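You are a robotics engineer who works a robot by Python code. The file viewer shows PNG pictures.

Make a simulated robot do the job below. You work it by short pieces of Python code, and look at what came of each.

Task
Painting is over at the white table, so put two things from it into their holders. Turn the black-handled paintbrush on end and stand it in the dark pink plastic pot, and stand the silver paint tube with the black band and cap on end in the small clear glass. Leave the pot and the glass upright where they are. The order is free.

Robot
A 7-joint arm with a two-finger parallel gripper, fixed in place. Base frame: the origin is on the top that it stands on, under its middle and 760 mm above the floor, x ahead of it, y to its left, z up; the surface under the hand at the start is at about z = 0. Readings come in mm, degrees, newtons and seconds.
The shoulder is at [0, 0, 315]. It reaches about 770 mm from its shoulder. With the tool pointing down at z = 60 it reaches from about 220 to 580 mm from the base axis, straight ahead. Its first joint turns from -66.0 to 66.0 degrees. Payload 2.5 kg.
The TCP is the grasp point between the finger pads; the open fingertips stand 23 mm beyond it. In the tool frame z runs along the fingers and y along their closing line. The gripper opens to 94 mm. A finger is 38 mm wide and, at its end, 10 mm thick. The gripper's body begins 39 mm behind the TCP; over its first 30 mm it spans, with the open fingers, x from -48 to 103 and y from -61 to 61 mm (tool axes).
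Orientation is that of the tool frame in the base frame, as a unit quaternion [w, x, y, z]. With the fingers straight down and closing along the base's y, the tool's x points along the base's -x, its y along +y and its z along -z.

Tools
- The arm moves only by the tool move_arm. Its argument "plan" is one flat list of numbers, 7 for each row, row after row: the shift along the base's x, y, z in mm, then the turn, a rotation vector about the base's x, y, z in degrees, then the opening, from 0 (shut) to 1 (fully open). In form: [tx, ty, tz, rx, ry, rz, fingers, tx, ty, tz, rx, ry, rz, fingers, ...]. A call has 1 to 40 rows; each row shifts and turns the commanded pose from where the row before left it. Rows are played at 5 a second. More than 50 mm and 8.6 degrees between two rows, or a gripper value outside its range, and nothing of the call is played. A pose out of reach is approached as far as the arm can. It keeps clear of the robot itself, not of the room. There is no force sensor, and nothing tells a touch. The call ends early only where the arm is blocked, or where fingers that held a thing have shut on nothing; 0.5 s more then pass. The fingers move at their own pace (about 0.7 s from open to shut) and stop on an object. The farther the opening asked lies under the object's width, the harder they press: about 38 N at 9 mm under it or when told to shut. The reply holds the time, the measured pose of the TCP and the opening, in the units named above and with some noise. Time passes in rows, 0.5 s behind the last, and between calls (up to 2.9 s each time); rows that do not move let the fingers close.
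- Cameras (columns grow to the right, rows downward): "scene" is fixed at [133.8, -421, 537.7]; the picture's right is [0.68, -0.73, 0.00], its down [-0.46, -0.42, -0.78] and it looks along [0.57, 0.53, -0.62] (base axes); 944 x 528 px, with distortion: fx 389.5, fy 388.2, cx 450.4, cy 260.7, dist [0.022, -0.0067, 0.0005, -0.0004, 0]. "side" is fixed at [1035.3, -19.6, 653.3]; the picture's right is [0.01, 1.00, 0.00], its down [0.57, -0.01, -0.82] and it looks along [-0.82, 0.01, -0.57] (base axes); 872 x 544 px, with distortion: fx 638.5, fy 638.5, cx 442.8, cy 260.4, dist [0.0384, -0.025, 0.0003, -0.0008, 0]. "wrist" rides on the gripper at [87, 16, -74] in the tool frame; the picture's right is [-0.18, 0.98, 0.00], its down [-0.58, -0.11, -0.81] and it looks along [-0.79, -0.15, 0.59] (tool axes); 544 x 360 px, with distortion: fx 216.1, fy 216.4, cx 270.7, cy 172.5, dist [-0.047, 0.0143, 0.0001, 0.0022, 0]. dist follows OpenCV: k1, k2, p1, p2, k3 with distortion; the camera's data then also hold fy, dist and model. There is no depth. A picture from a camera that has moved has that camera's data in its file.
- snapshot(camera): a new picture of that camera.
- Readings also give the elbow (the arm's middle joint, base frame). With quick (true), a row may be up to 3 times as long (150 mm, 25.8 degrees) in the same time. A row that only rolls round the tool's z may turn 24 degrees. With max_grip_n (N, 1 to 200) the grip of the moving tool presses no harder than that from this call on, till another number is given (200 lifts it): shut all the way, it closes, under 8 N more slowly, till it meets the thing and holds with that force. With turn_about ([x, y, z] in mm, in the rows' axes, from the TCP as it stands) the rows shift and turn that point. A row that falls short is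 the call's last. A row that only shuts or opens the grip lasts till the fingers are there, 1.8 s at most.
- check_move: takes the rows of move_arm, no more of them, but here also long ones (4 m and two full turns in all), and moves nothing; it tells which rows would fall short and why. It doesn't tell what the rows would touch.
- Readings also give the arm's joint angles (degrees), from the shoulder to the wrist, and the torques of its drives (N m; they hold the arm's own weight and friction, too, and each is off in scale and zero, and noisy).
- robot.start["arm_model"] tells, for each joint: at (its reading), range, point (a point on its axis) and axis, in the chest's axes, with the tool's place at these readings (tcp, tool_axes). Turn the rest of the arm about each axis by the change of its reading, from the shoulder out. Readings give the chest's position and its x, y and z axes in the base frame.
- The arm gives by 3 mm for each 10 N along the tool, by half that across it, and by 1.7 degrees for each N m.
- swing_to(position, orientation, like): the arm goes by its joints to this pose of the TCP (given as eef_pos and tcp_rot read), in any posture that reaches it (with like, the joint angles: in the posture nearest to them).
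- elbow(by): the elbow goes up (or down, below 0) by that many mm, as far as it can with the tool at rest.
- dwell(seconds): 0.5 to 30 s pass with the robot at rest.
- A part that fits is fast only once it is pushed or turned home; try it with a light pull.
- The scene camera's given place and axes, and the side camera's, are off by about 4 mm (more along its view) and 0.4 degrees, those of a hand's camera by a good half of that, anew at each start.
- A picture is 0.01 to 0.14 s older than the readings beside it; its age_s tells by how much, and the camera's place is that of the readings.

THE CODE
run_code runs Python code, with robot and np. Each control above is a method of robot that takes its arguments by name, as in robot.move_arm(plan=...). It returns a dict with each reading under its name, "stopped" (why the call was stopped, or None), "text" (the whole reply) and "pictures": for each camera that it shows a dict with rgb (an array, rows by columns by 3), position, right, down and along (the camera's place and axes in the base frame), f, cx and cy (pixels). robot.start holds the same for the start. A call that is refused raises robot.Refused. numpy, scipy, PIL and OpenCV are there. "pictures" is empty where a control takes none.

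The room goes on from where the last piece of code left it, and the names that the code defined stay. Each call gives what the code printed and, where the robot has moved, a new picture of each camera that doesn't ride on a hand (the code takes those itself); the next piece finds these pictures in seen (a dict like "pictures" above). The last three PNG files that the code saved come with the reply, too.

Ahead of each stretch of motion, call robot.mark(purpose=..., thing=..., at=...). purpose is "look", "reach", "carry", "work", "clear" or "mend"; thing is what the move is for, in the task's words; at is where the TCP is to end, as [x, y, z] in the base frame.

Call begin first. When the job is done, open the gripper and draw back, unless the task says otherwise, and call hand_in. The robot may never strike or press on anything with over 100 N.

Request:
begin()

```text
The code runs in /workdir/runs/start0.
clock: 0.0
eef_pos: [399.4, -41.5, 335.5]
tcp_rot: [0.0, 0.0, 1.0, 0.0]
opening: 93.8
joint angles: [5.8, 17.0, -0.3, 95.2, 0.1, 67.8, -6.1]
joint torques: [0.22, -8.29, -0.02, -4.9, 0.01, 0.11, 0.01]
elbow: [113.8, -10.8, 595.5]
chest position: [0.3, -0.0, 314.4]
chest axes: [[1.0, 0.0, 0.0], [0.0, 1.0, 0.0], [0.0, 0.0, 1.0]]
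at 0 s; pictures: scene, side
```

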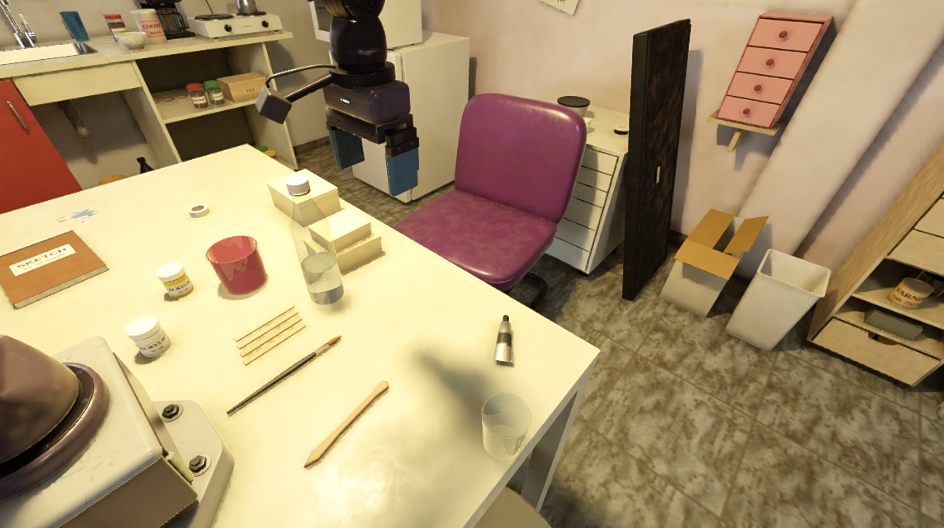

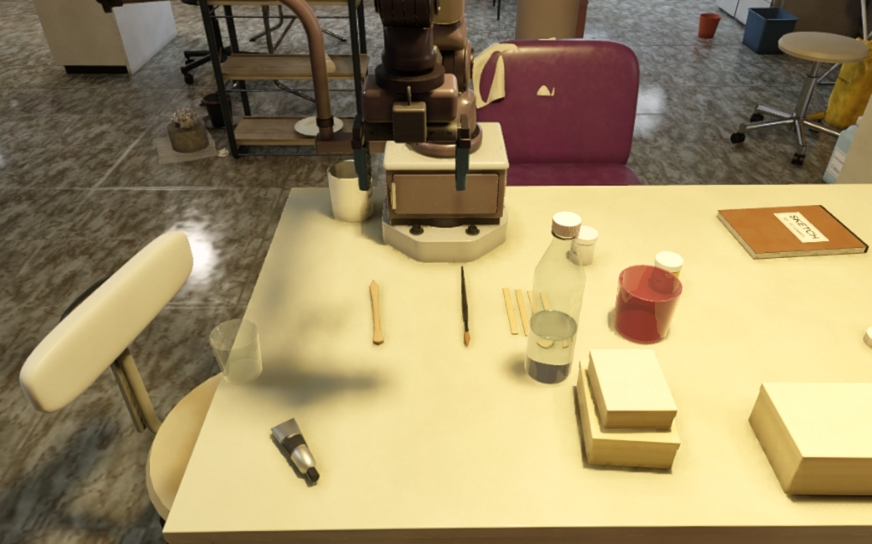

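```python
import cv2, json
from PIL import Image
print({k:(v if k not in('pictures',) else list(v)) for k,v in robot.start.items()})
P=robot.start['pictures']
for c in P: print(c,{k:v for k,v in P[c].items() if k!='rgb'})
def crop(p,box,s,name):
    im=Image.fromarray(p['rgb']).crop(box); im=im.resize((im.width*s,im.height*s),Image.BICUBIC); im.save(name)
w=robot.snapshot(camera='wrist')
W0=w['pictures']['wrist']
print({k:v for k,v in W0.items() if k!='rgb'})
crop(W0,(0,0,544,360),2,'w.png')
crop(P['scene'],(110,160,560,490),3,'a.png')
crop(P['side'],(190,190,710,500),3,'b.png')
```

```text
{'stopped': None, 'text': 'clock: 0.0\neef_pos: [399.4, -41.5, 335.5]\ntcp_rot: [0.0, 0.0, 1.0, 0.0]\nopening: 93.8\njoint angles: [5.8, 17.0, -0.3, 95.2, 0.1, 67.8, -6.1]\njoint torques: [0.22, -8.29, -0.02, -4.9, 0.01, 0.11, 0.01]\nelbow: [113.8, -10.8, 595.5]\nchest position: [0.3, -0.0, 314.4]\nchest axes: [[1.0, 0.0, 0.0], [0.0, 1.0, 0.0], [0.0, 0.0, 1.0]]', 'clock': 0.0, 'eef_pos': [399.4, -41.5, 335.5], 'tcp_rot': [0.0, 0.0, 1.0, 0.0], 'opening': 93.8, 'joint angles': [5.8, 17.0, -0.3, 95.2, 0.1, 67.8, -6.1], 'joint torques': [0.22, -8.29, -0.02, -4.9, 0.01, 0.11, 0.01], 'elbow': [113.8, -10.8, 595.5], 'chest position': [0.3, -0.0, 314.4], 'chest axes': [[1.0, 0.0, 0.0], [0.0, 1.0, 0.0], [0.0, 0.0, 1.0]], 'pictures': ['scene', 'wrist', 'side'], 'arm_model': {'at': [5.77, 16.99, -0.35, 95.19, 0.11, 67.81, -6.15], 'range': [[-64.0, 64.0], [-84.0, 118.0], [-147.0, 147.0], [2.0, 147.0], [-164.0, 164.0], [-115.0, 115.0], [-172.0, 172.0]], 'point': [[0.0, 0.0, -115.0], [0.0, 0.0, 0.0], [26.2, -2.6, 86.1], [113.2, -11.6, 278.9], [211.9, -22.2, 268.0], [399.7, -42.4, 191.0], [399.7, -42.4, 127.0]], 'axis': [[0.0, 0.0, -1.0], [0.1005, 0.9949, 0.0], [0.2907, -0.0294, 0.9564], [0.1063, 0.9943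, -0.0018], [0.9207, -0.0991, -0.3775], [0.107, 0.9943, 0.0], [0.0001, 0.0, -1.0]], 'slides': [False, False, False, False, False, False, False], 'tcp': [399.7, -42.4, 20.0], 'tool_axes': [[-1.0, -0.0001, -0.0001], [-0.0001, 1.0, 0.0], [0.0001, 0.0, -1.0]]}}
scene {'position': array([ 133.8, -421. ,  537.7]), 'right': array([ 0.6791, -0.7341,  0.    ]), 'down': array([-0.4575, -0.4232, -0.782 ]), 'along': array([ 0.5741,  0.531 , -0.6233]), 'f': 389.5, 'cx': 450.4, 'cy': 260.7, 'fy': 388.2, 'dist': array([ 0.022 , -0.0067,  0.0005, -0.0004,  0.    ]), 'model': 'radial', 'age_s': 0.024}
wrist {'position': array([312.8, -27. , 409.6]), 'right': array([1.852e-01, 9.827e-01, 9.000e-04]), 'down': array([ 0.5813, -0.1103,  0.8062]), 'along': array([ 0.7923, -0.1488, -0.5917]), 'f': 216.1, 'cx': 270.7, 'cy': 172.5, 'fy': 216.4, 'dist': array([-0.047 ,  0.0143,  0.0001,  0.0022,  0.    ]), 'model': 'radial', 'age_s': 0.05}
side {'position': array([1035.3,  -19.6,  653.3]), 'right': array([0.0099, 1.    , 0.    ]), 'down': array([ 0.5724, -0.0057, -0.8199]), 'along': array([-0.8199,  0.0081, -0.5725]), 'f': 638.5, 'cx': 442.8, 'cy': 260.4, 'fy': 638.5, 'dist': array([ 0.0384, -0.025 ,  0.0003, -0.0008,  0.    ]), 'model': 'radial', 'age_s': 0.07}
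{'position': array([312.8, -27. , 409.6]), 'right': array([1.852e-01, 9.827e-01, 9.000e-04]), 'down': array([ 0.5813, -0.1103,  0.8062]), 'along': array([ 0.7923, -0.1488, -0.5917]), 'f': 216.1, 'cx': 270.7, 'cy': 172.5, 'fy': 216.4, 'dist': array([-0.047 ,  0.0143,  0.0001,  0.0022,  0.    ]), 'model': 'radial', 'age_s': 0.05}
at 0 s; pictures: w.png, a.png, b.png
```

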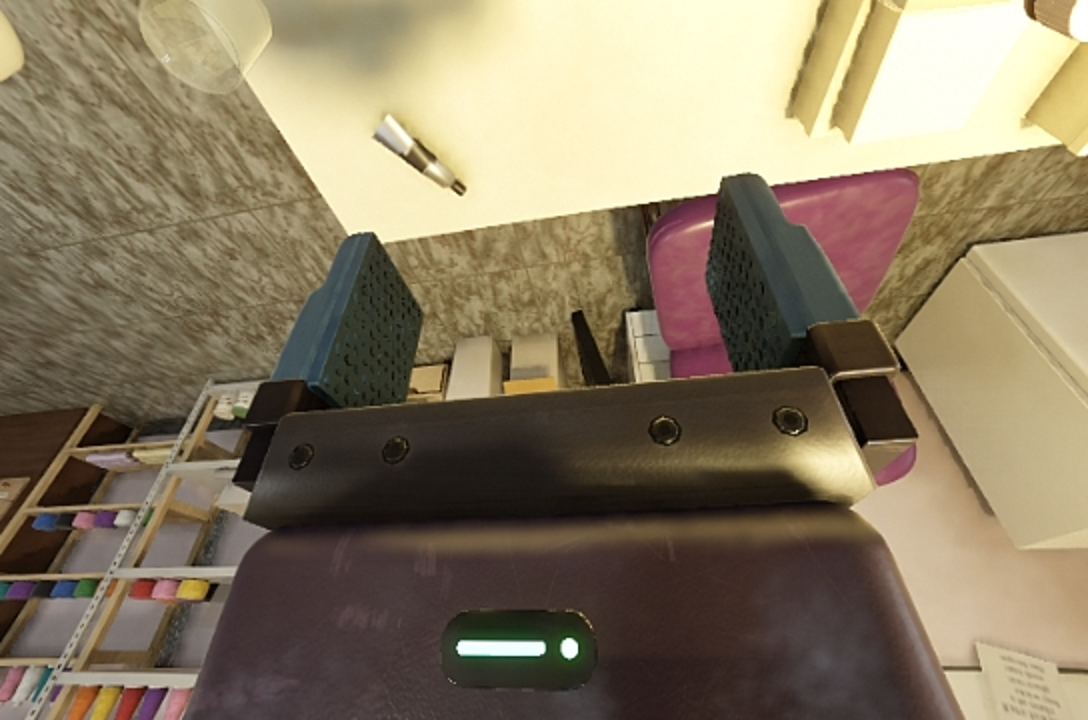

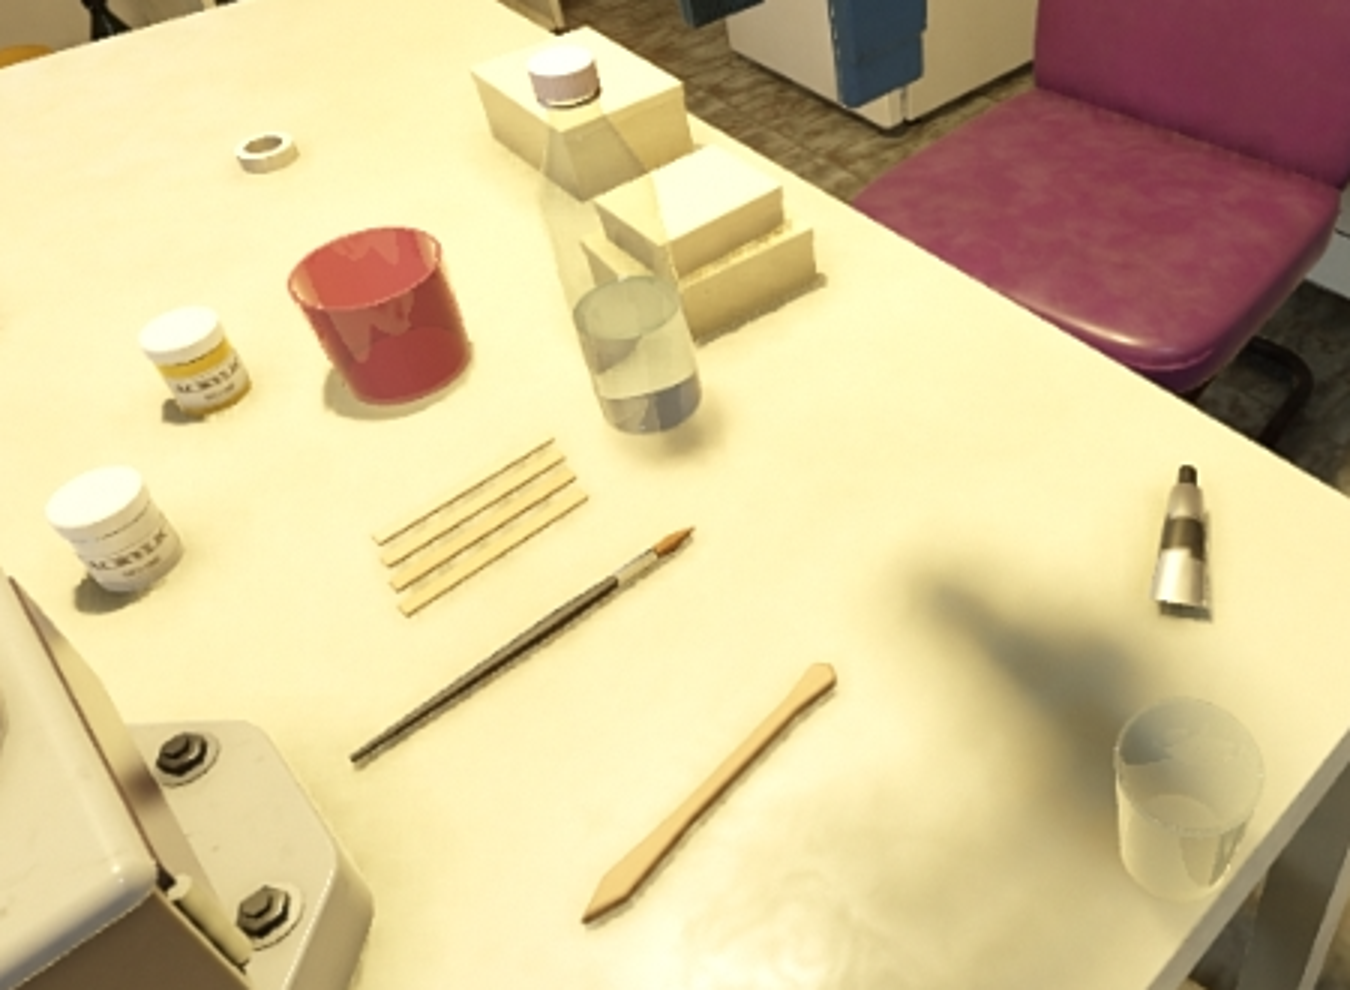

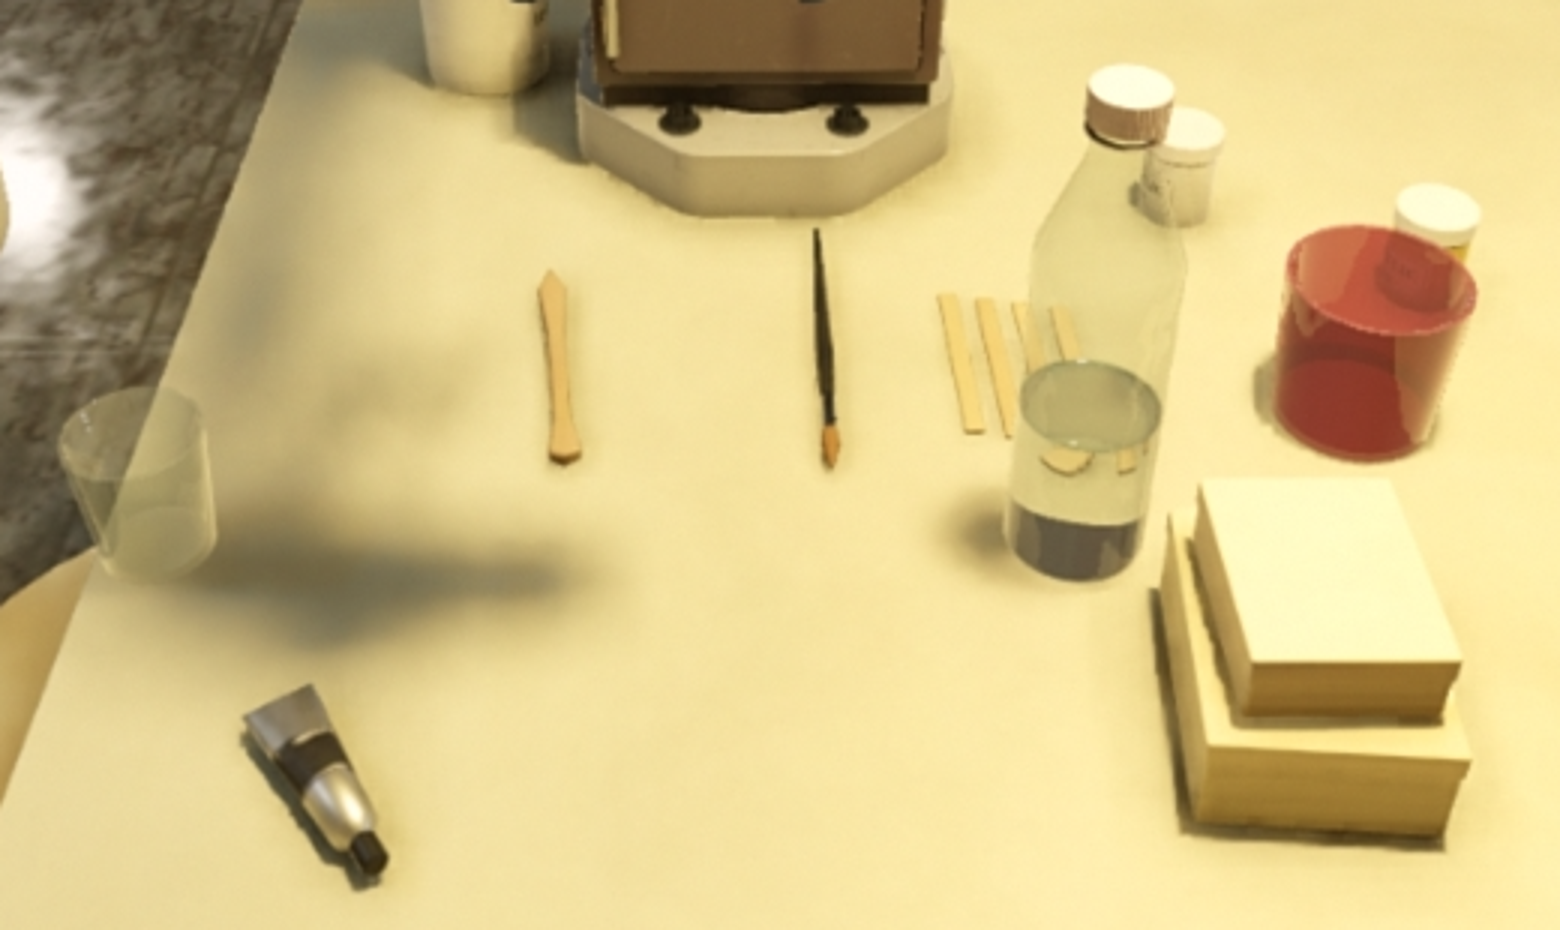

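```python
from scipy.spatial.transform import Rotation as Rot
def Kof(p): return np.array([[p['f'],0,p['cx']],[0,p['fy'],p['cy']],[0,0,1.]])
def ray(p,uv):
    n=cv2.undistortPoints(np.array([[uv]],float),Kof(p),np.array(p['dist']))[0,0]
    d=n[0]*p['right']+n[1]*p['down']+p['along']; return d/np.linalg.norm(d)
def onz(p,uv,z=0):
    d=ray(p,uv); return p['position']+d*(z-p['position'][2])/d[2]
def proj(p,X):
    X=np.atleast_2d(X).astype(float)-p['position']
    C=X@np.array([p['right'],p['down'],p['along']]).T
    return cv2.projectPoints(C,np.zeros(3),np.zeros(3),Kof(p),np.array(p['dist']))[0][:,0]
def tri(*obs):
    A=np.zeros((3,3));b=np.zeros(3)
    for p,uv in obs:
        d=ray(p,uv);M=np.eye(3)-np.outer(d,d);A+=M;b+=M@p['position']
    X=np.linalg.solve(A,b)
    return X.round(1),[round(float(np.linalg.norm(np.cross(X-p['position'],ray(p,uv)))),1) for p,uv in obs]
def zoom(p,box,s,pts=None,grid=10):
    x0,y0,x1,y1=box
    im=cv2.resize(np.ascontiguousarray(p['rgb'][y0:y1,x0:x1]),None,fx=s,fy=s,interpolation=cv2.INTER_CUBIC)
    for x in range((x0//grid+1)*grid,x1,grid):
        X=int((x-x0+.5)*s); cv2.line(im,(X,0),(X,8),(0,0,255),1); cv2.putText(im,str(x),(X-12,20),0,.38,(0,0,255),1)
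    for y in range((y0//grid+1)*grid,y1,grid):
        Y=int((y-y0+.5)*s); cv2.line(im,(0,Y),(8,Y),(0,0,255),1); cv2.putText(im,str(y),(10,Y+4),0,.38,(0,0,255),1)
    if pts is not None:
        for u,v in proj(p,pts):
            cv2.circle(im,(int(round((u-x0+.5)*s)),int(round((v-y0+.5)*s))),1,(0,200,255),-1)
    return im
def save(name,*ims):
    h=max(i.shape[0] for i in ims)
    Image.fromarray(np.hstack([np.pad(i,((0,h-i.shape[0]),(0,4),(0,0))) for i in ims])).save(name)
S=P['scene'];D=P['side']
def avg(cam,n=6):
    ps=[robot.snapshot(camera=cam)['pictures'][cam] for i in range(n)]
    p=dict(ps[-1]); p['rgb']=np.mean([q['rgb'] for q in ps],0).round().astype(np.uint8); return p
save('a.png',zoom(S,(470,305,545,470),6),zoom(D,(200,310,335,495),6))
save('b.png',zoom(S,(195,225,280,305),8),zoom(D,(605,255,695,350),8))
save('c.png',zoom(S,(220,325,350,425),7),zoom(D,(440,255,490,355),8))
print('brush tip',tri((S,(340.7,336)),(D,(466.7,345.5))))
print('brush end',tri((S,(227,412.7)),(D,(461.7,266))))
print('tube cap',tri((S,(505.5,316)),(D,(313.7,477)),(W0,(231,95))))
print('bottle cap',tri((S,(297.3,180.5)),(D,(566.5,219))))
```

```text
brush tip (array([334.5,  23.3,  11.3]), [0.9, 0.9])
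brush end (array([139.9,  21.4,  15.6]), [0.5, 0.5])
tube cap (array([ 561.8, -161.6,   14.3]), [2.7, 4.5, 4.6])
bottle cap (array([380.4, 134.8, 254.7]), [0.8, 0.8])
at 0 s; pictures: a.png, b.png, c.png
```

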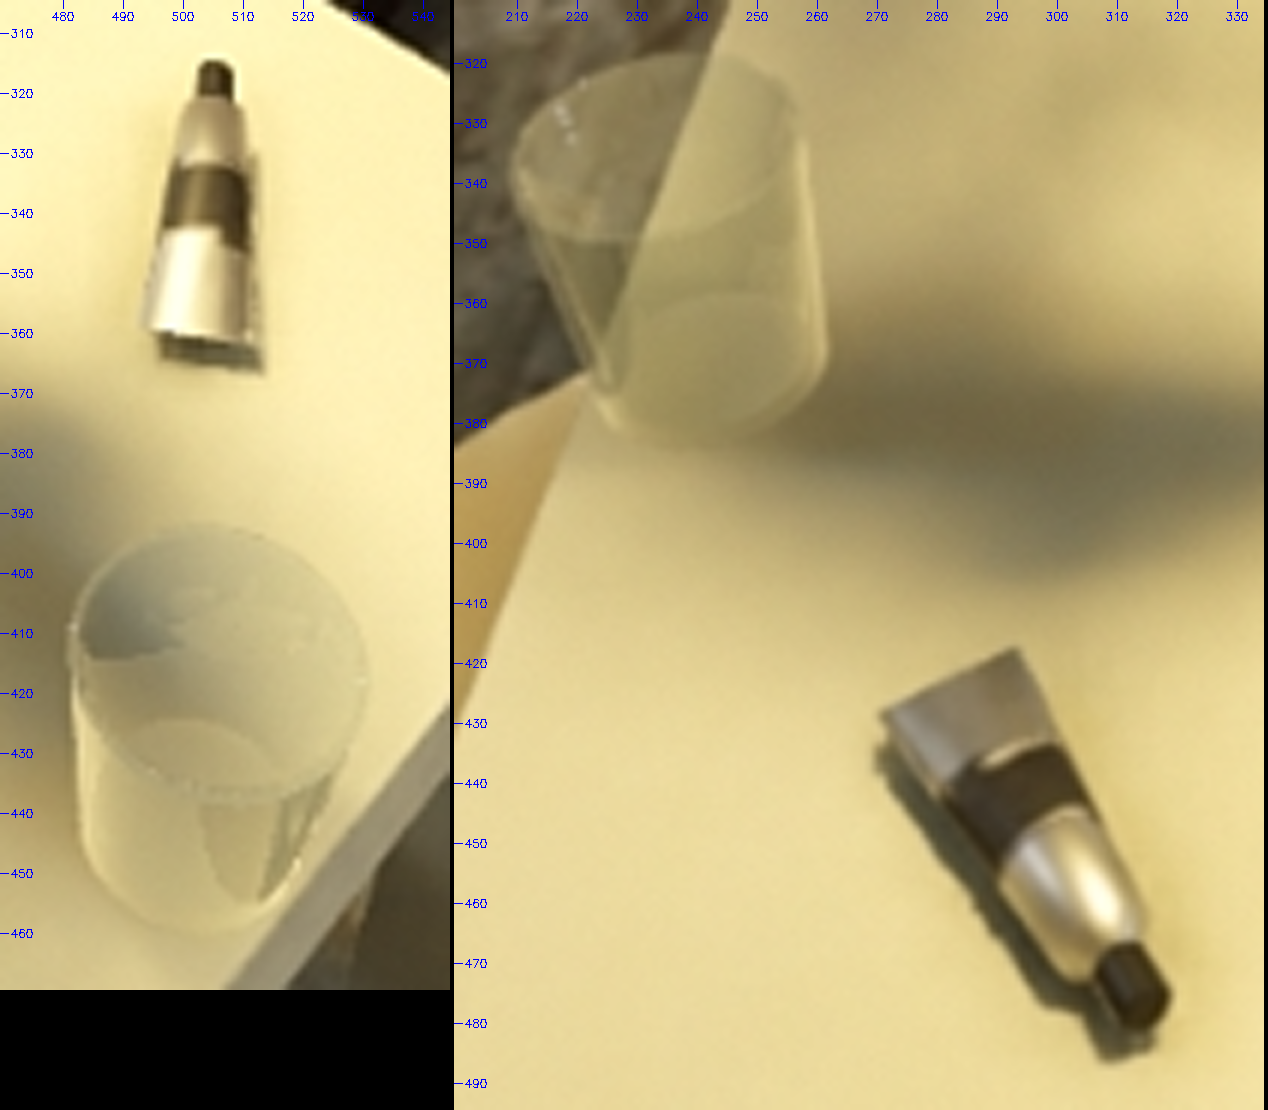

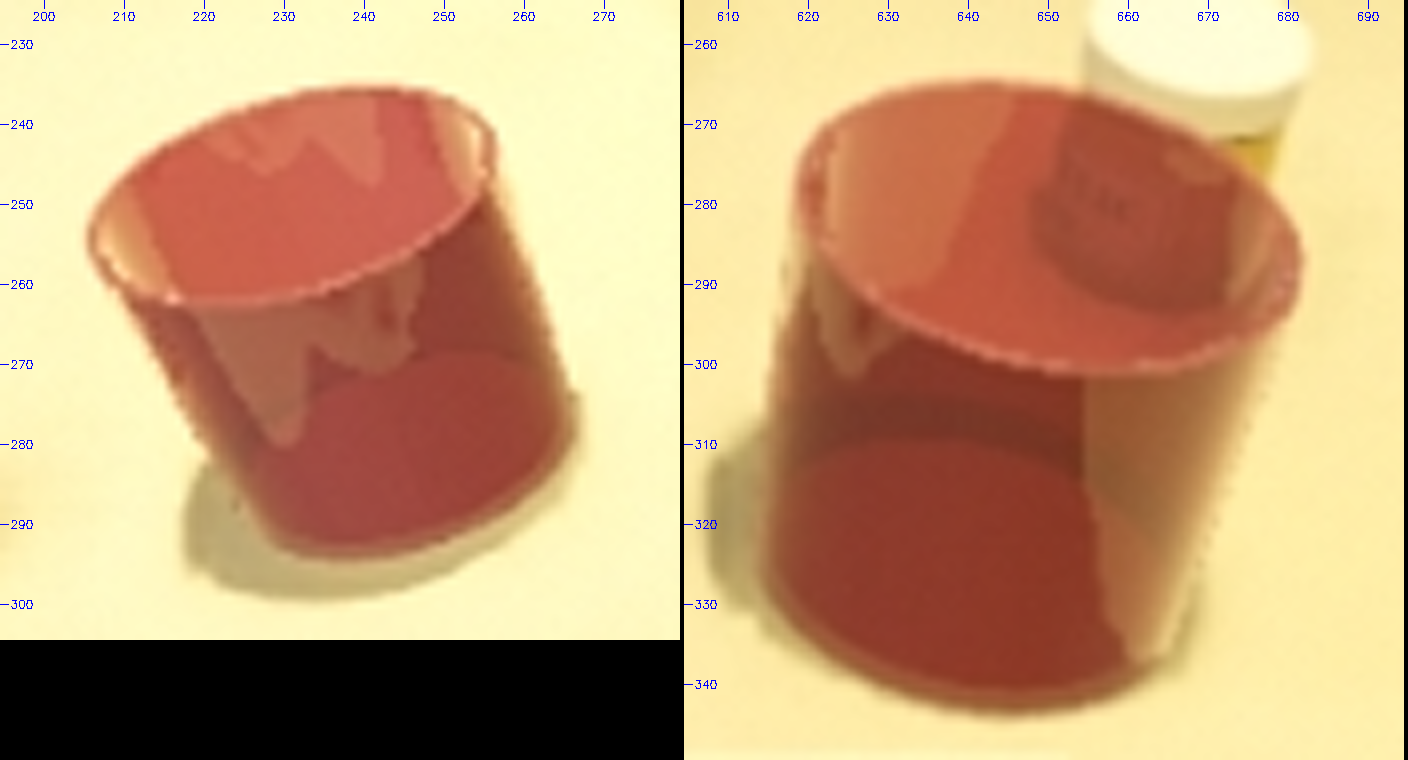

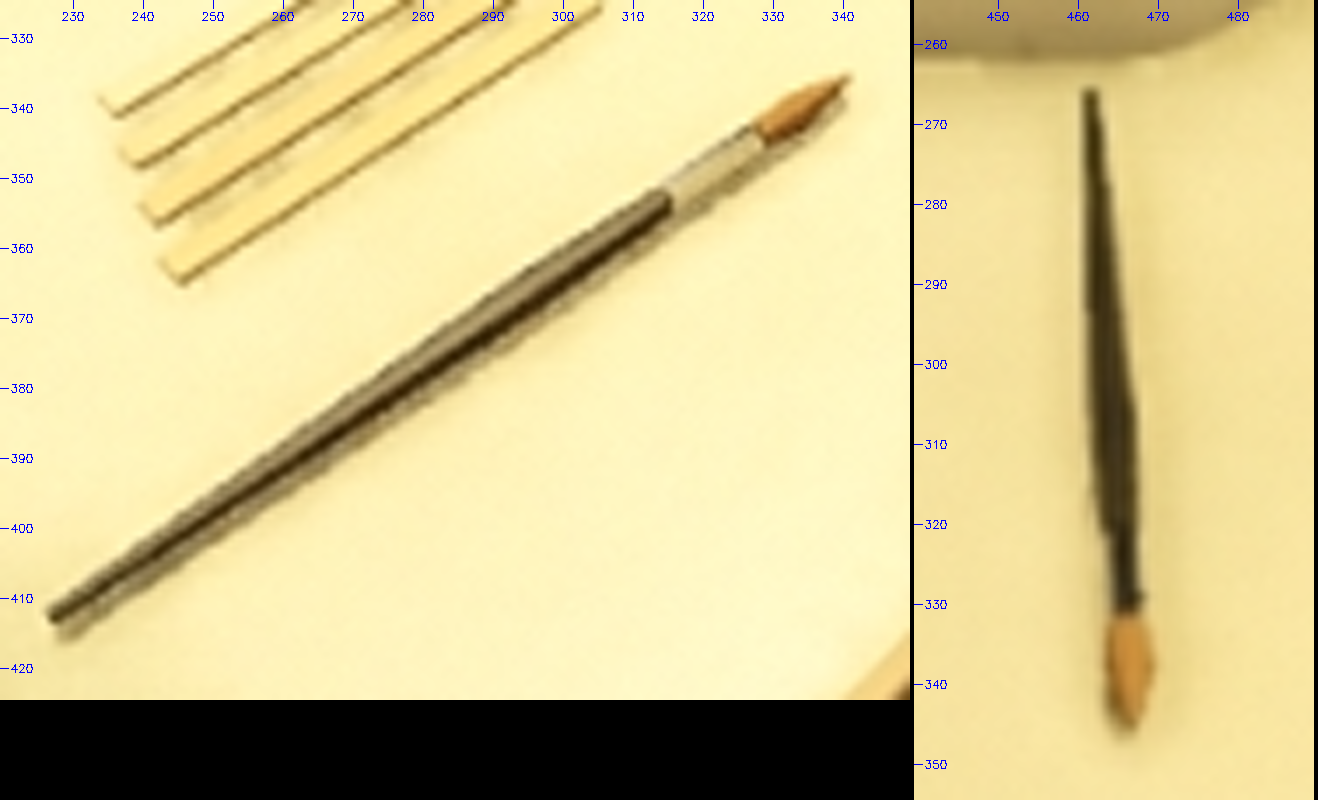

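```python
save('a.png',zoom(S,(255,85,430,285),5),zoom(D,(340,100,490,265),5))
save('b.png',zoom(S,(140,370,400,490),5))
save('c.png',zoom(D,(565,335,872,505),5))
```

```text
at 0 s; pictures: a.png, b.png, c.png
```

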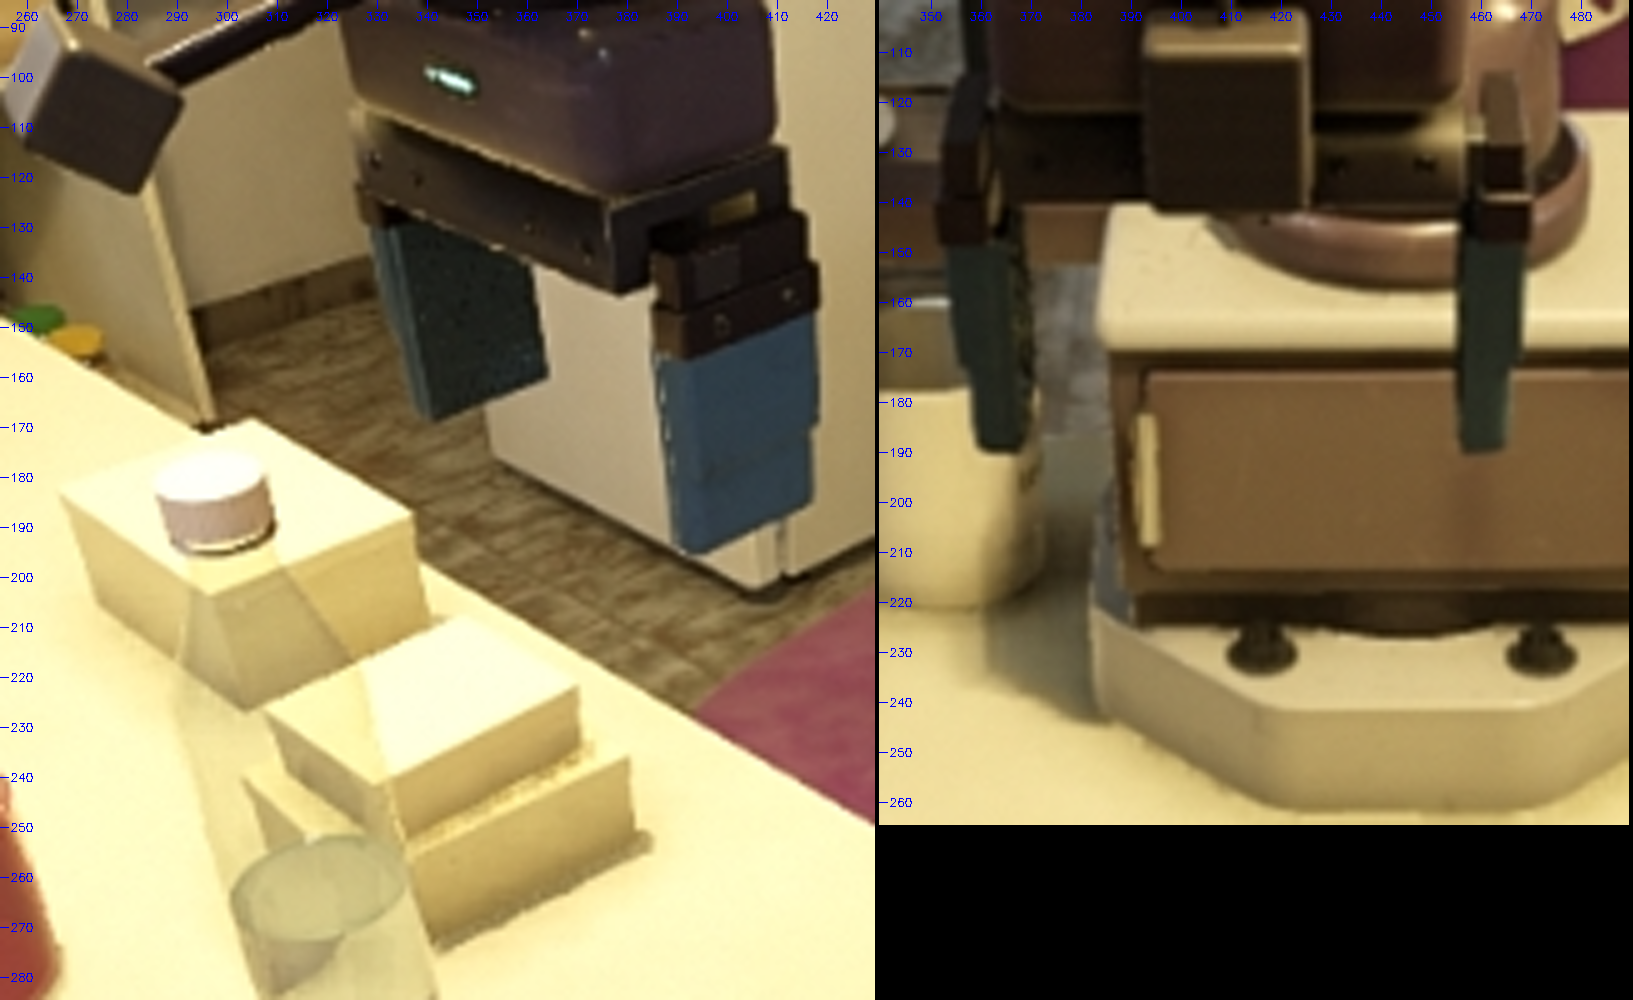

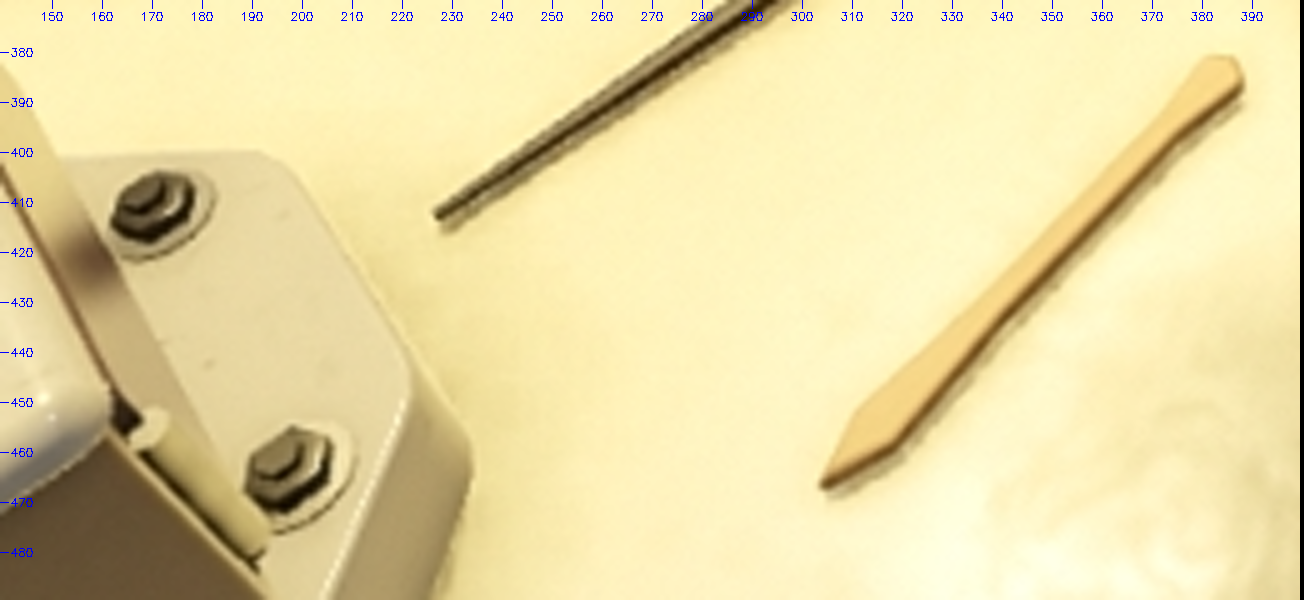

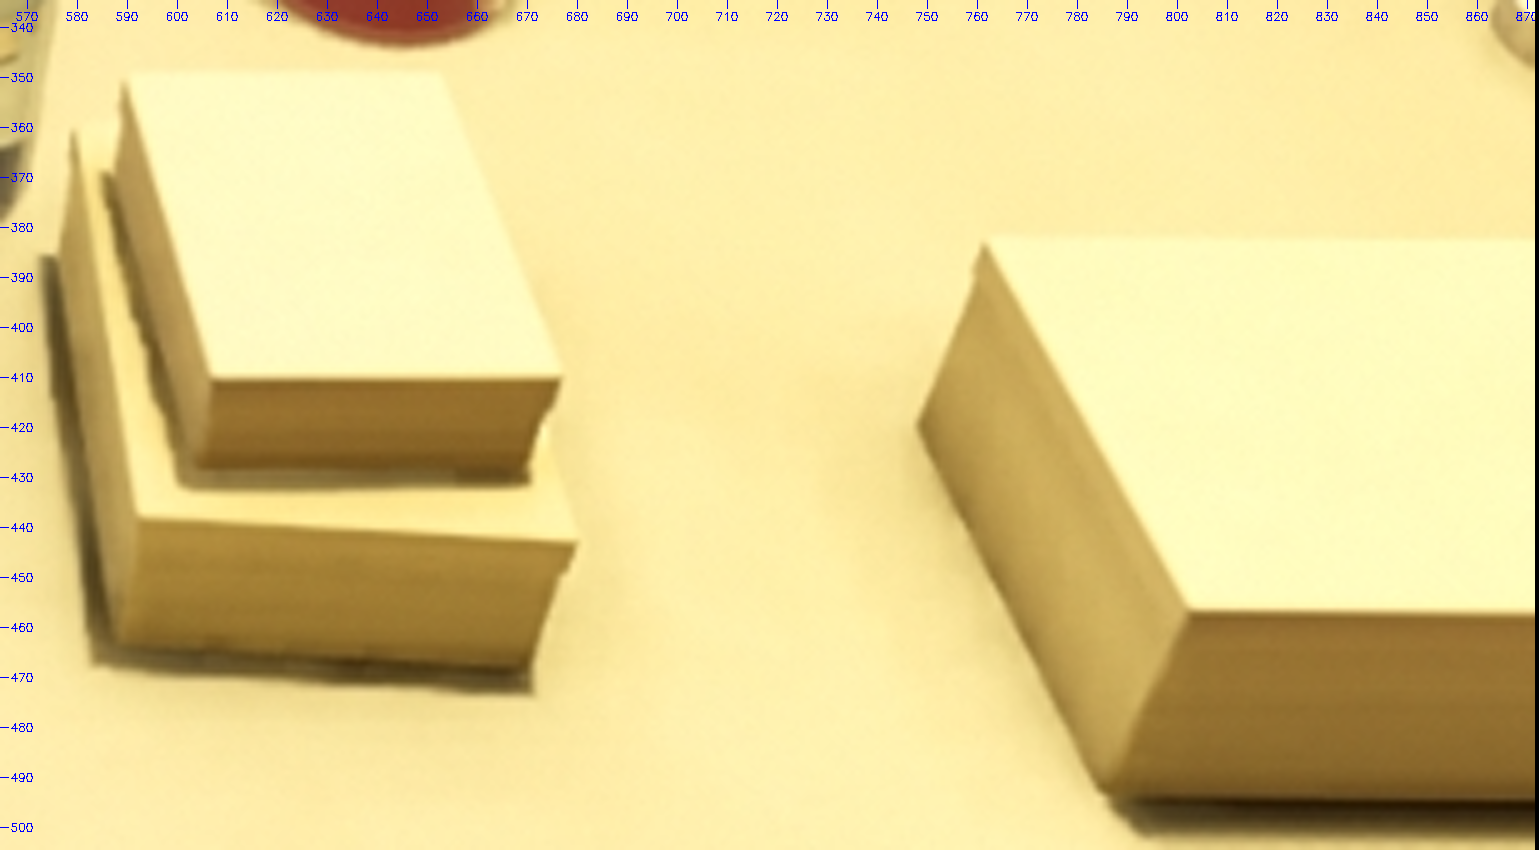

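```python
save('a.png',zoom(S,(570,330,615,380),8),zoom(D,(150,505,200,544),8),zoom(D,(360,270,400,355),8),zoom(D,(495,280,545,345),8))
save('b.png',zoom(W0,(60,0,250,135),7))
save('c.png',zoom(W0,(380,0,544,110),5),zoom(S,(0,220,120,315),4),zoom(D,(710,195,872,265),4))
```

```text
at 0 s; pictures: a.png, b.png, c.png
```

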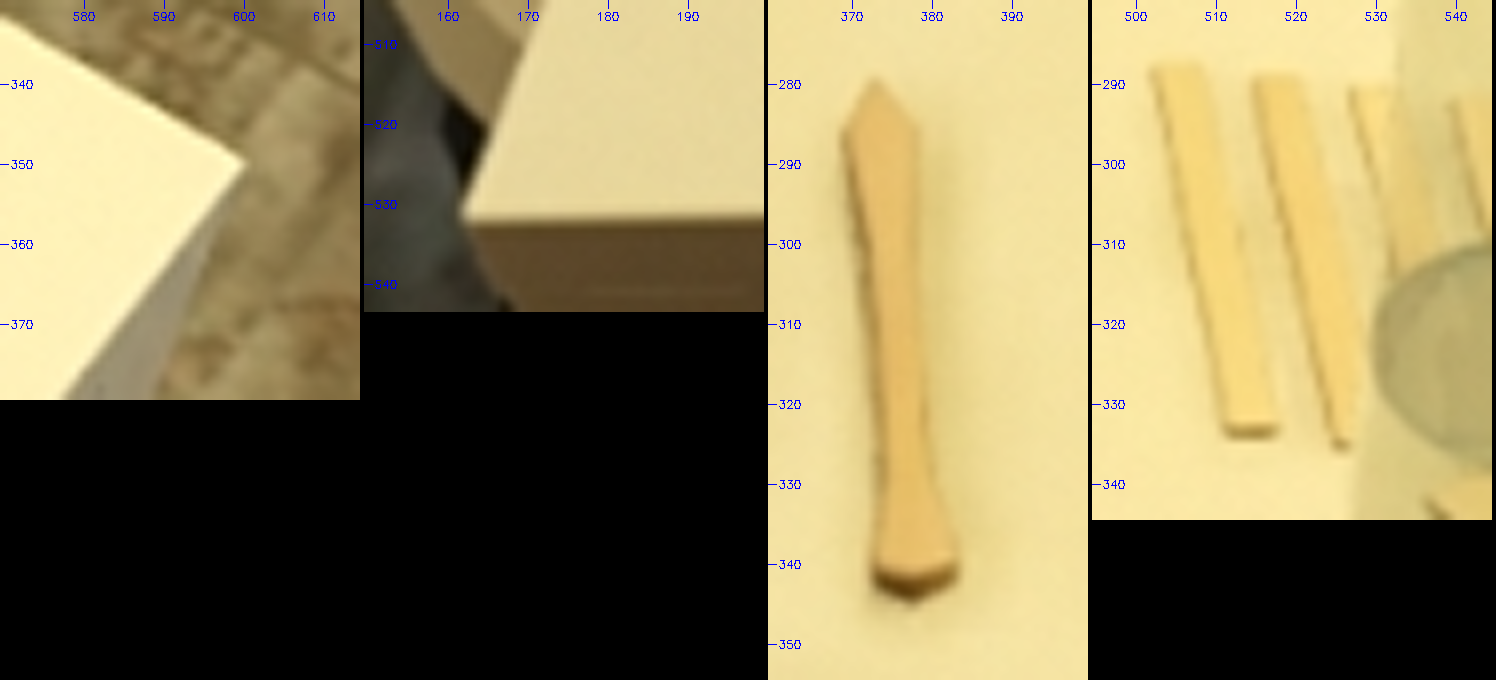

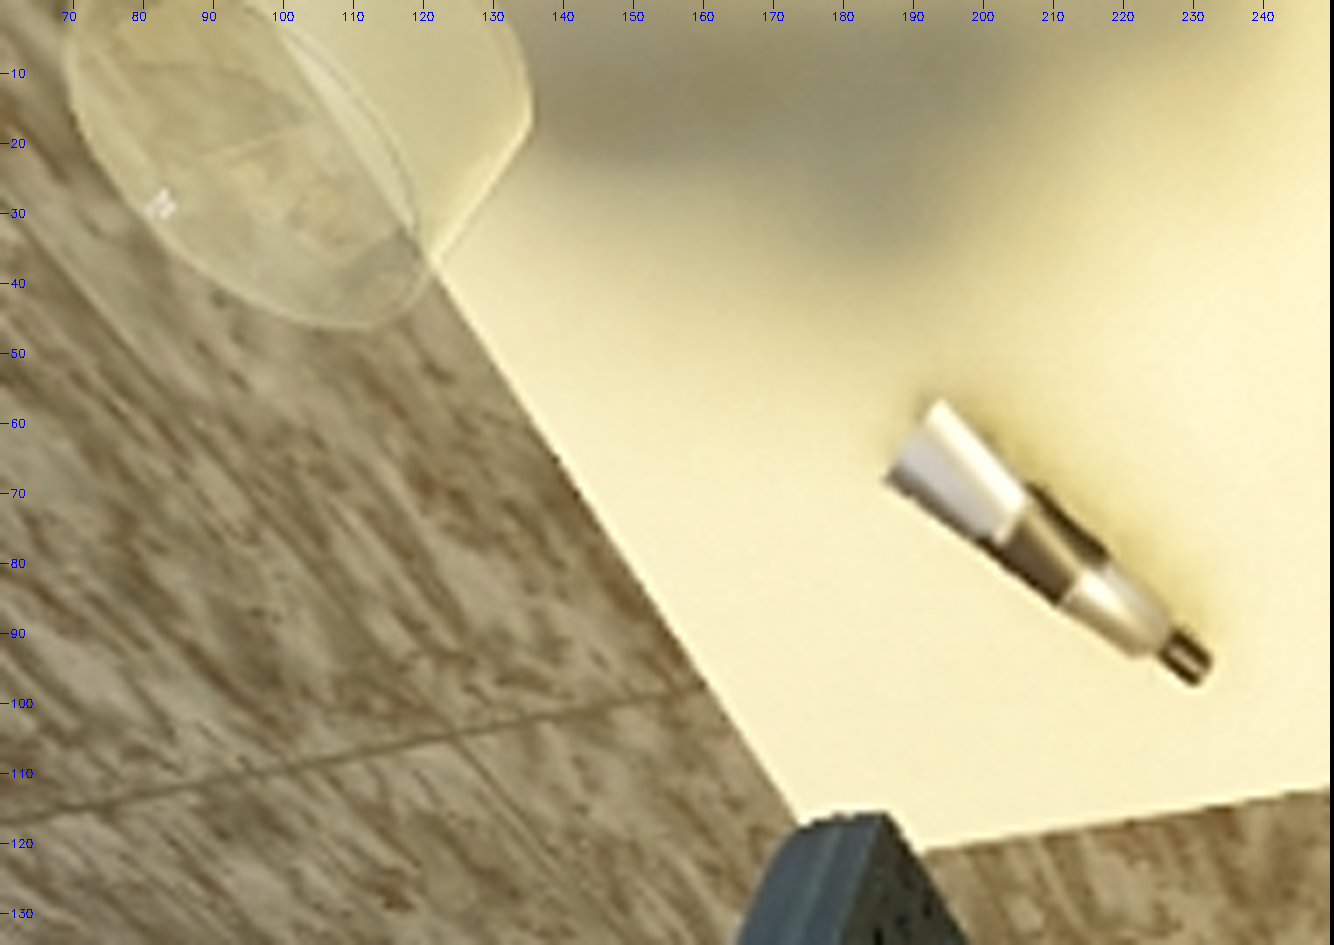

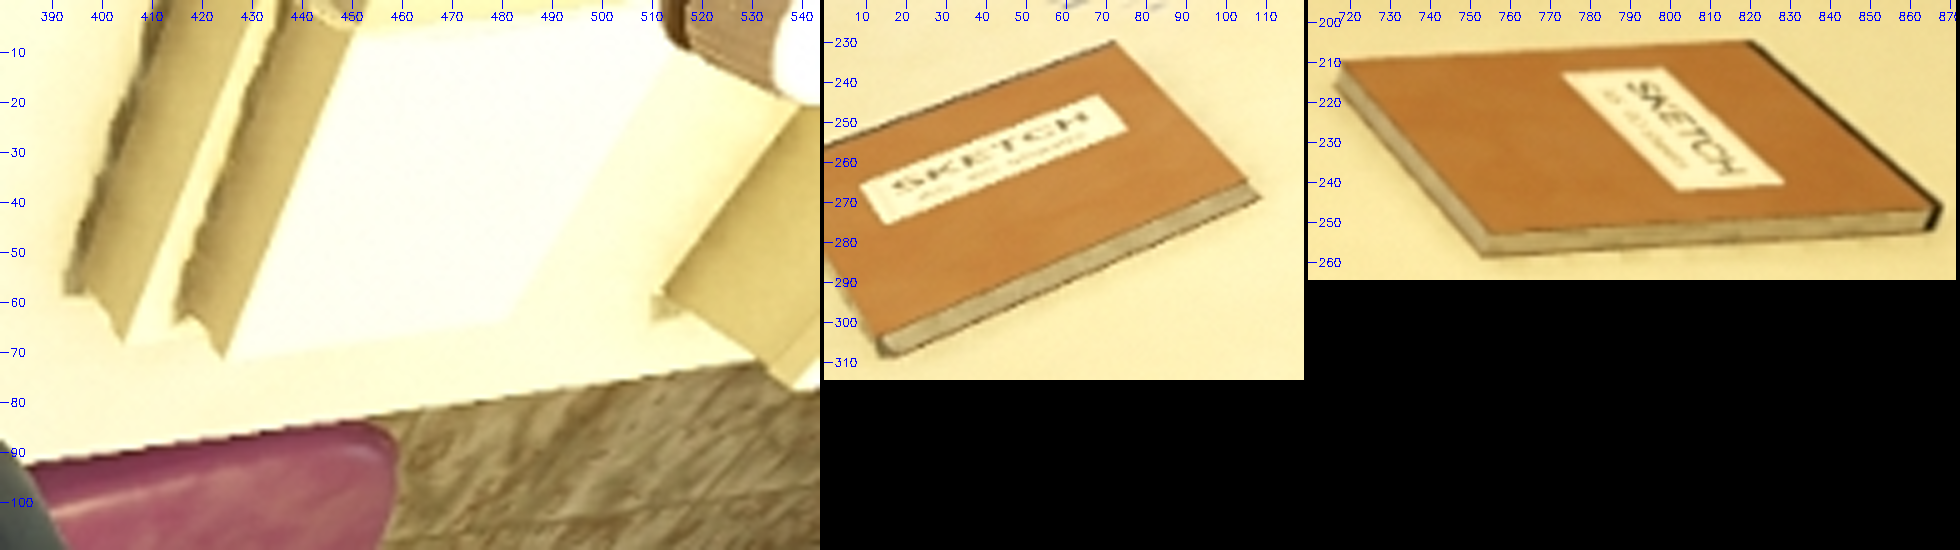

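```python
from scipy.optimize import least_squares
def adj(p,v):
    q=dict(p);R=Rot.from_rotvec(np.radians(v[3:6])).as_matrix()
    q['position']=p['position']+v[:3]
    for k in('right','down','along'): q[k]=R@p[k]
    return q
L={
'tc':([('S',(600.2,350)),('D',(161.6,532)),('W',(177.9,123.1))],0),
'b1':([('S',(370.2,222)),('D',(607,410)),('W',(424.2,71.5))],None),
'b2':([('S',(329.5,241)),('D',(589.5,349.5))],None),
'b3':([('S',(307,226)),('D',(652.5,349))],None),
'b4':([('S',(346,208.5)),('D',(677,410)),('W',(481.5,63.5))],None),
'b5':([('S',(380.5,235.5)),('D',(592,438)),('W',(404.2,68.5))],None),
'b6':([('S',(381.5,250.5)),('D',(589,463.5)),('W',(397,57))],0),
'b7':([('S',(296.5,203.5)),('D',(761.5,382.5))],None),
'b8':([('S',(337.3,187)),('D',(802,456.5))],None),
'b9':([('S',(304,227)),('D',(748,420))],0),
'l1':([('S',(8.5,265.5)),('D',(798,211.3))],None),
'l2':([('S',(68.3,243)),('D',(828.5,240.2))],None),
'l3':([('S',(75.5,252)),('D',(802,242))],None),
'l4':([('S',(15,275.5)),('D',(773,213))],None),
'bk':([('S',(108.7,269)),('D',(753.5,259))],0),
'st':([('S',(245.5,365)),('D',(501.8,287.5))],1.5),
'tt':([('S',(304,466.3)),('D',(373,279))],None),
'btip':([('S',(341,335.5)),('D',(466.3,345.7))],None),
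'bend':([('S',(227,412.7)),('D',(461.6,266.3))],None),
'bo1':([('S',(172.3,412)),('D',(471.8,230.5))],None),
'bo2':([('S',(199.5,465)),('D',(416,230.3))],None),
't1':([('S',(493.3,360)),('D',(293.3,417.3)),('W',(194,56.5))],None),
't2':([('S',(512.5,361.7)),('D',(270.3,428.7)),('W',(186,68))],None),
'tcap':([('S',(505.2,316.5)),('D',(314,477)),('W',(231.2,95.3))],None),
'bcap':([('S',(297,179.7)),('D',(566.5,219))],None),
}
names=list(L); base={'S':S,'D':D,'W':W0}
X0=np.array([tri(*[(base[c],uv) for c,uv in L[n][0]])[0] for n in names])
def res(v):
    C={c:adj(base[c],v[6*i:6*i+6]) for i,c in enumerate('SDW')}
    h=v[18];X=dict(zip(names,v[19:].reshape(-1,3)));r=[]
    for i,(a,b) in enumerate([(4,.4),(4,.4),(2,.25)]):
        r+=list(v[6*i:6*i+3]/a)+list(v[6*i+3:6*i+6]/b)
    for n in names:
        for c,uv in L[n][0]: r+=list((proj(C[c],X[n])[0]-uv)/.6)
        if L[n][1] is not None: r.append((X[n][2]-L[n][1])/.7)
    r+=list((X['bo1']-X['bo2']*[1,-1,1])/.7)
    for c,Xf,uv in [('S',(399.4-h,5.4,312.5),(340.5,168.5)),('S',(399.4+h,5.4,312.5),(364.3,159.7)),('D',(399.4+h,10.4,312.5),(460.2,190)),('D',(399.4+h,-93.4,312.5),(363.7,190)),('S',(399.4-h,-98.4,312.5),(393.5,195.7)),('S',(399.4+h,-98.4,312.5),(417.3,185.5)),('W',(399.4-h,-88.4,312.5),(186,115.7))]:
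        r+=list((proj(C[c],Xf)[0]-uv)/1.2)
    return np.array(r)
sol=least_squares(res,np.r_[np.zeros(18),17,X0.ravel()],loss='soft_l1')
v=sol.x;print(v[:19].round(2),np.abs(sol.fun).max(),np.sqrt(np.mean(sol.fun**2)));print(sol.fun[-14:].round(1))
for n,x,x0 in zip(names,v[19:].reshape(-1,3),X0): print(n,x.round(1),x0)
vS,vD,vW=v[:6],v[6:12],v[12:18]
S2,D2,W2=adj(S,vS),adj(D,vD),adj(W0,vW)
def circ(c,r,n=60):
    t=np.linspace(0,2*np.pi,n,endpoint=False);return np.c_[c[0]+r*np.cos(t),c[1]+r*np.sin(t),np.full(n,c[2])]
def fitc(obs,x0):
    f=lambda x:[np.linalg.norm(onz(p,uv,x[2])[:2]-x[:2])-x[3] for p,l in obs for uv in l]
    s=least_squares(f,x0);return s.x.round(1),np.abs(s.fun).max().round(1)
pot=fitc([(S2,[(205.5,254),(221,263),(240,258.7),(256.5,243),(242,235.3),(220,241)]),(D2,[(618.5,278),(641,264.3),(682,287),(659,301.5),(630,294),(670,272)])],[300,260,90,45]);print('pot',pot)
gl=fitc([(S2,[(480.7,412),(503,391.5),(531,417),(510,438)]),(D2,[(209,337),(240,318.3),(258,331),(226,350)]),(W2,[(69,8),(80,30.5),(109,46.5),(90,40)])],[390,-270,70,32]);print('glass',gl)
print('glass bottom',[np.linalg.norm(onz(p,uv,0)[:2]-gl[0][:2]).round(1) for p,uv in[(S2,(502,460)),(D2,(238,384)),(D2,(262,367)),(W2,(135.7,15))]])
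print('pot bottom',[np.linalg.norm(onz(p,uv,0)[:2]-pot[0][:2]).round(1) for p,uv in[(S2,(239,294.7)),(D2,(646,344))]])
pp=np.vstack([circ(pot[0][:3],pot[0][3]),circ([*pot[0][:2],0],40),circ(gl[0][:3],gl[0][3]),circ([*gl[0][:2],0],28),circ([*gl[0][:2],6],26)])
save('a.png',zoom(S2,(470,380,545,470),7,pp),zoom(D2,(200,310,275,400),7,pp))
save('b.png',zoom(S2,(195,225,280,305),8,pp),zoom(D2,(605,255,695,350),8,pp))
```

```text
[-2.21  3.6   0.8  -0.3   0.23 -0.1  -4.37  1.5  -1.37  0.1  -0.4  -0.34
 -1.    0.32  0.33 -0.27  0.04  0.32 19.  ] 2.4074052097301597 0.511444447353345
[ 0.1  0.5 -0.1  0.3 -0.6 -0.5  0.3 -0.1 -0.1  0.5 -0.1 -0.5  0.1 -0.1]
tc [ 619.7 -318.8   -1.2] [ 6.200e+02 -3.207e+02  3.000e-01]
b1 [528.4 180.8  81.3] [528.3 176.   87.5]
b2 [429.5 181.   83.8] [430.  174.8  90.9]
b3 [428.8 262.1  83.1] [429.3 255.5  90.3]
b4 [528.2 262.7  81.1] [527.7 257.6  87.8]
b5 [539.9 165.9  46.6] [539.6 161.4  53.2]
b6 [541.  168.9   0.7] [540.8 164.5   9.8]
b7 [473.5 387.2  67.6] [473.8 379.9  75.4]
b8 [584.4 384.   68.5] [584.3 377.3  76.1]
b9 [4.752e+02 3.883e+02 1.000e-01] [475.7 380.2   9. ]
l1 [-22.5 682.7  14.7] [-18.6 668.4  26.1]
l2 [ 77.8 690.2  14.5] [ 80.6 676.8  25.5]
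l3 [ 80.5 642.1  12.8] [ 83.3 629.2  23.7]
l4 [-18.7 633.5  13.7] [-14.8 619.7  25. ]
bk [ 1.123e+02  5.461e+02 -2.000e-01] [114.8 534.7   9.8]
st [193.   94.3   1.6] [195.5  86.2  11.5]
tt [ 171.6 -120.8    5.5] [ 174.9 -127.5   15.8]
btip [334.   29.2   3.5] [335.3  22.9  12. ]
bend [136.6  29.5   5. ] [140.   21.4  15.3]
bo1 [87.1 49.2 46.7] [91.7 40.1 57.3]
bo2 [ 85.4 -49.3  46.7] [ 89.2 -57.3  56.9]
t1 [ 470.8 -200.9    8.8] [ 471.3 -202.9   12.7]
t2 [ 488.7 -226.3    8.9] [ 489.3 -228.2   12.5]
tcap [ 561.7 -159.7   10. ] [ 561.8 -161.4   13.9]
bcap [380.3 141.  250.1] [380.7 134.9 255.5]
pot (array([288.5, 297.8,  83.5,  44.2]), np.float64(3.0))
glass (array([ 376.6, -289.2,   69.5,   31.8]), np.float64(0.8))
glass bottom [np.float64(26.8), np.float64(25.7), np.float64(26.3), np.float64(25.6)]
pot bottom [np.float64(41.1), np.float64(41.5)]
at 0 s; pictures: a.png, b.png
```

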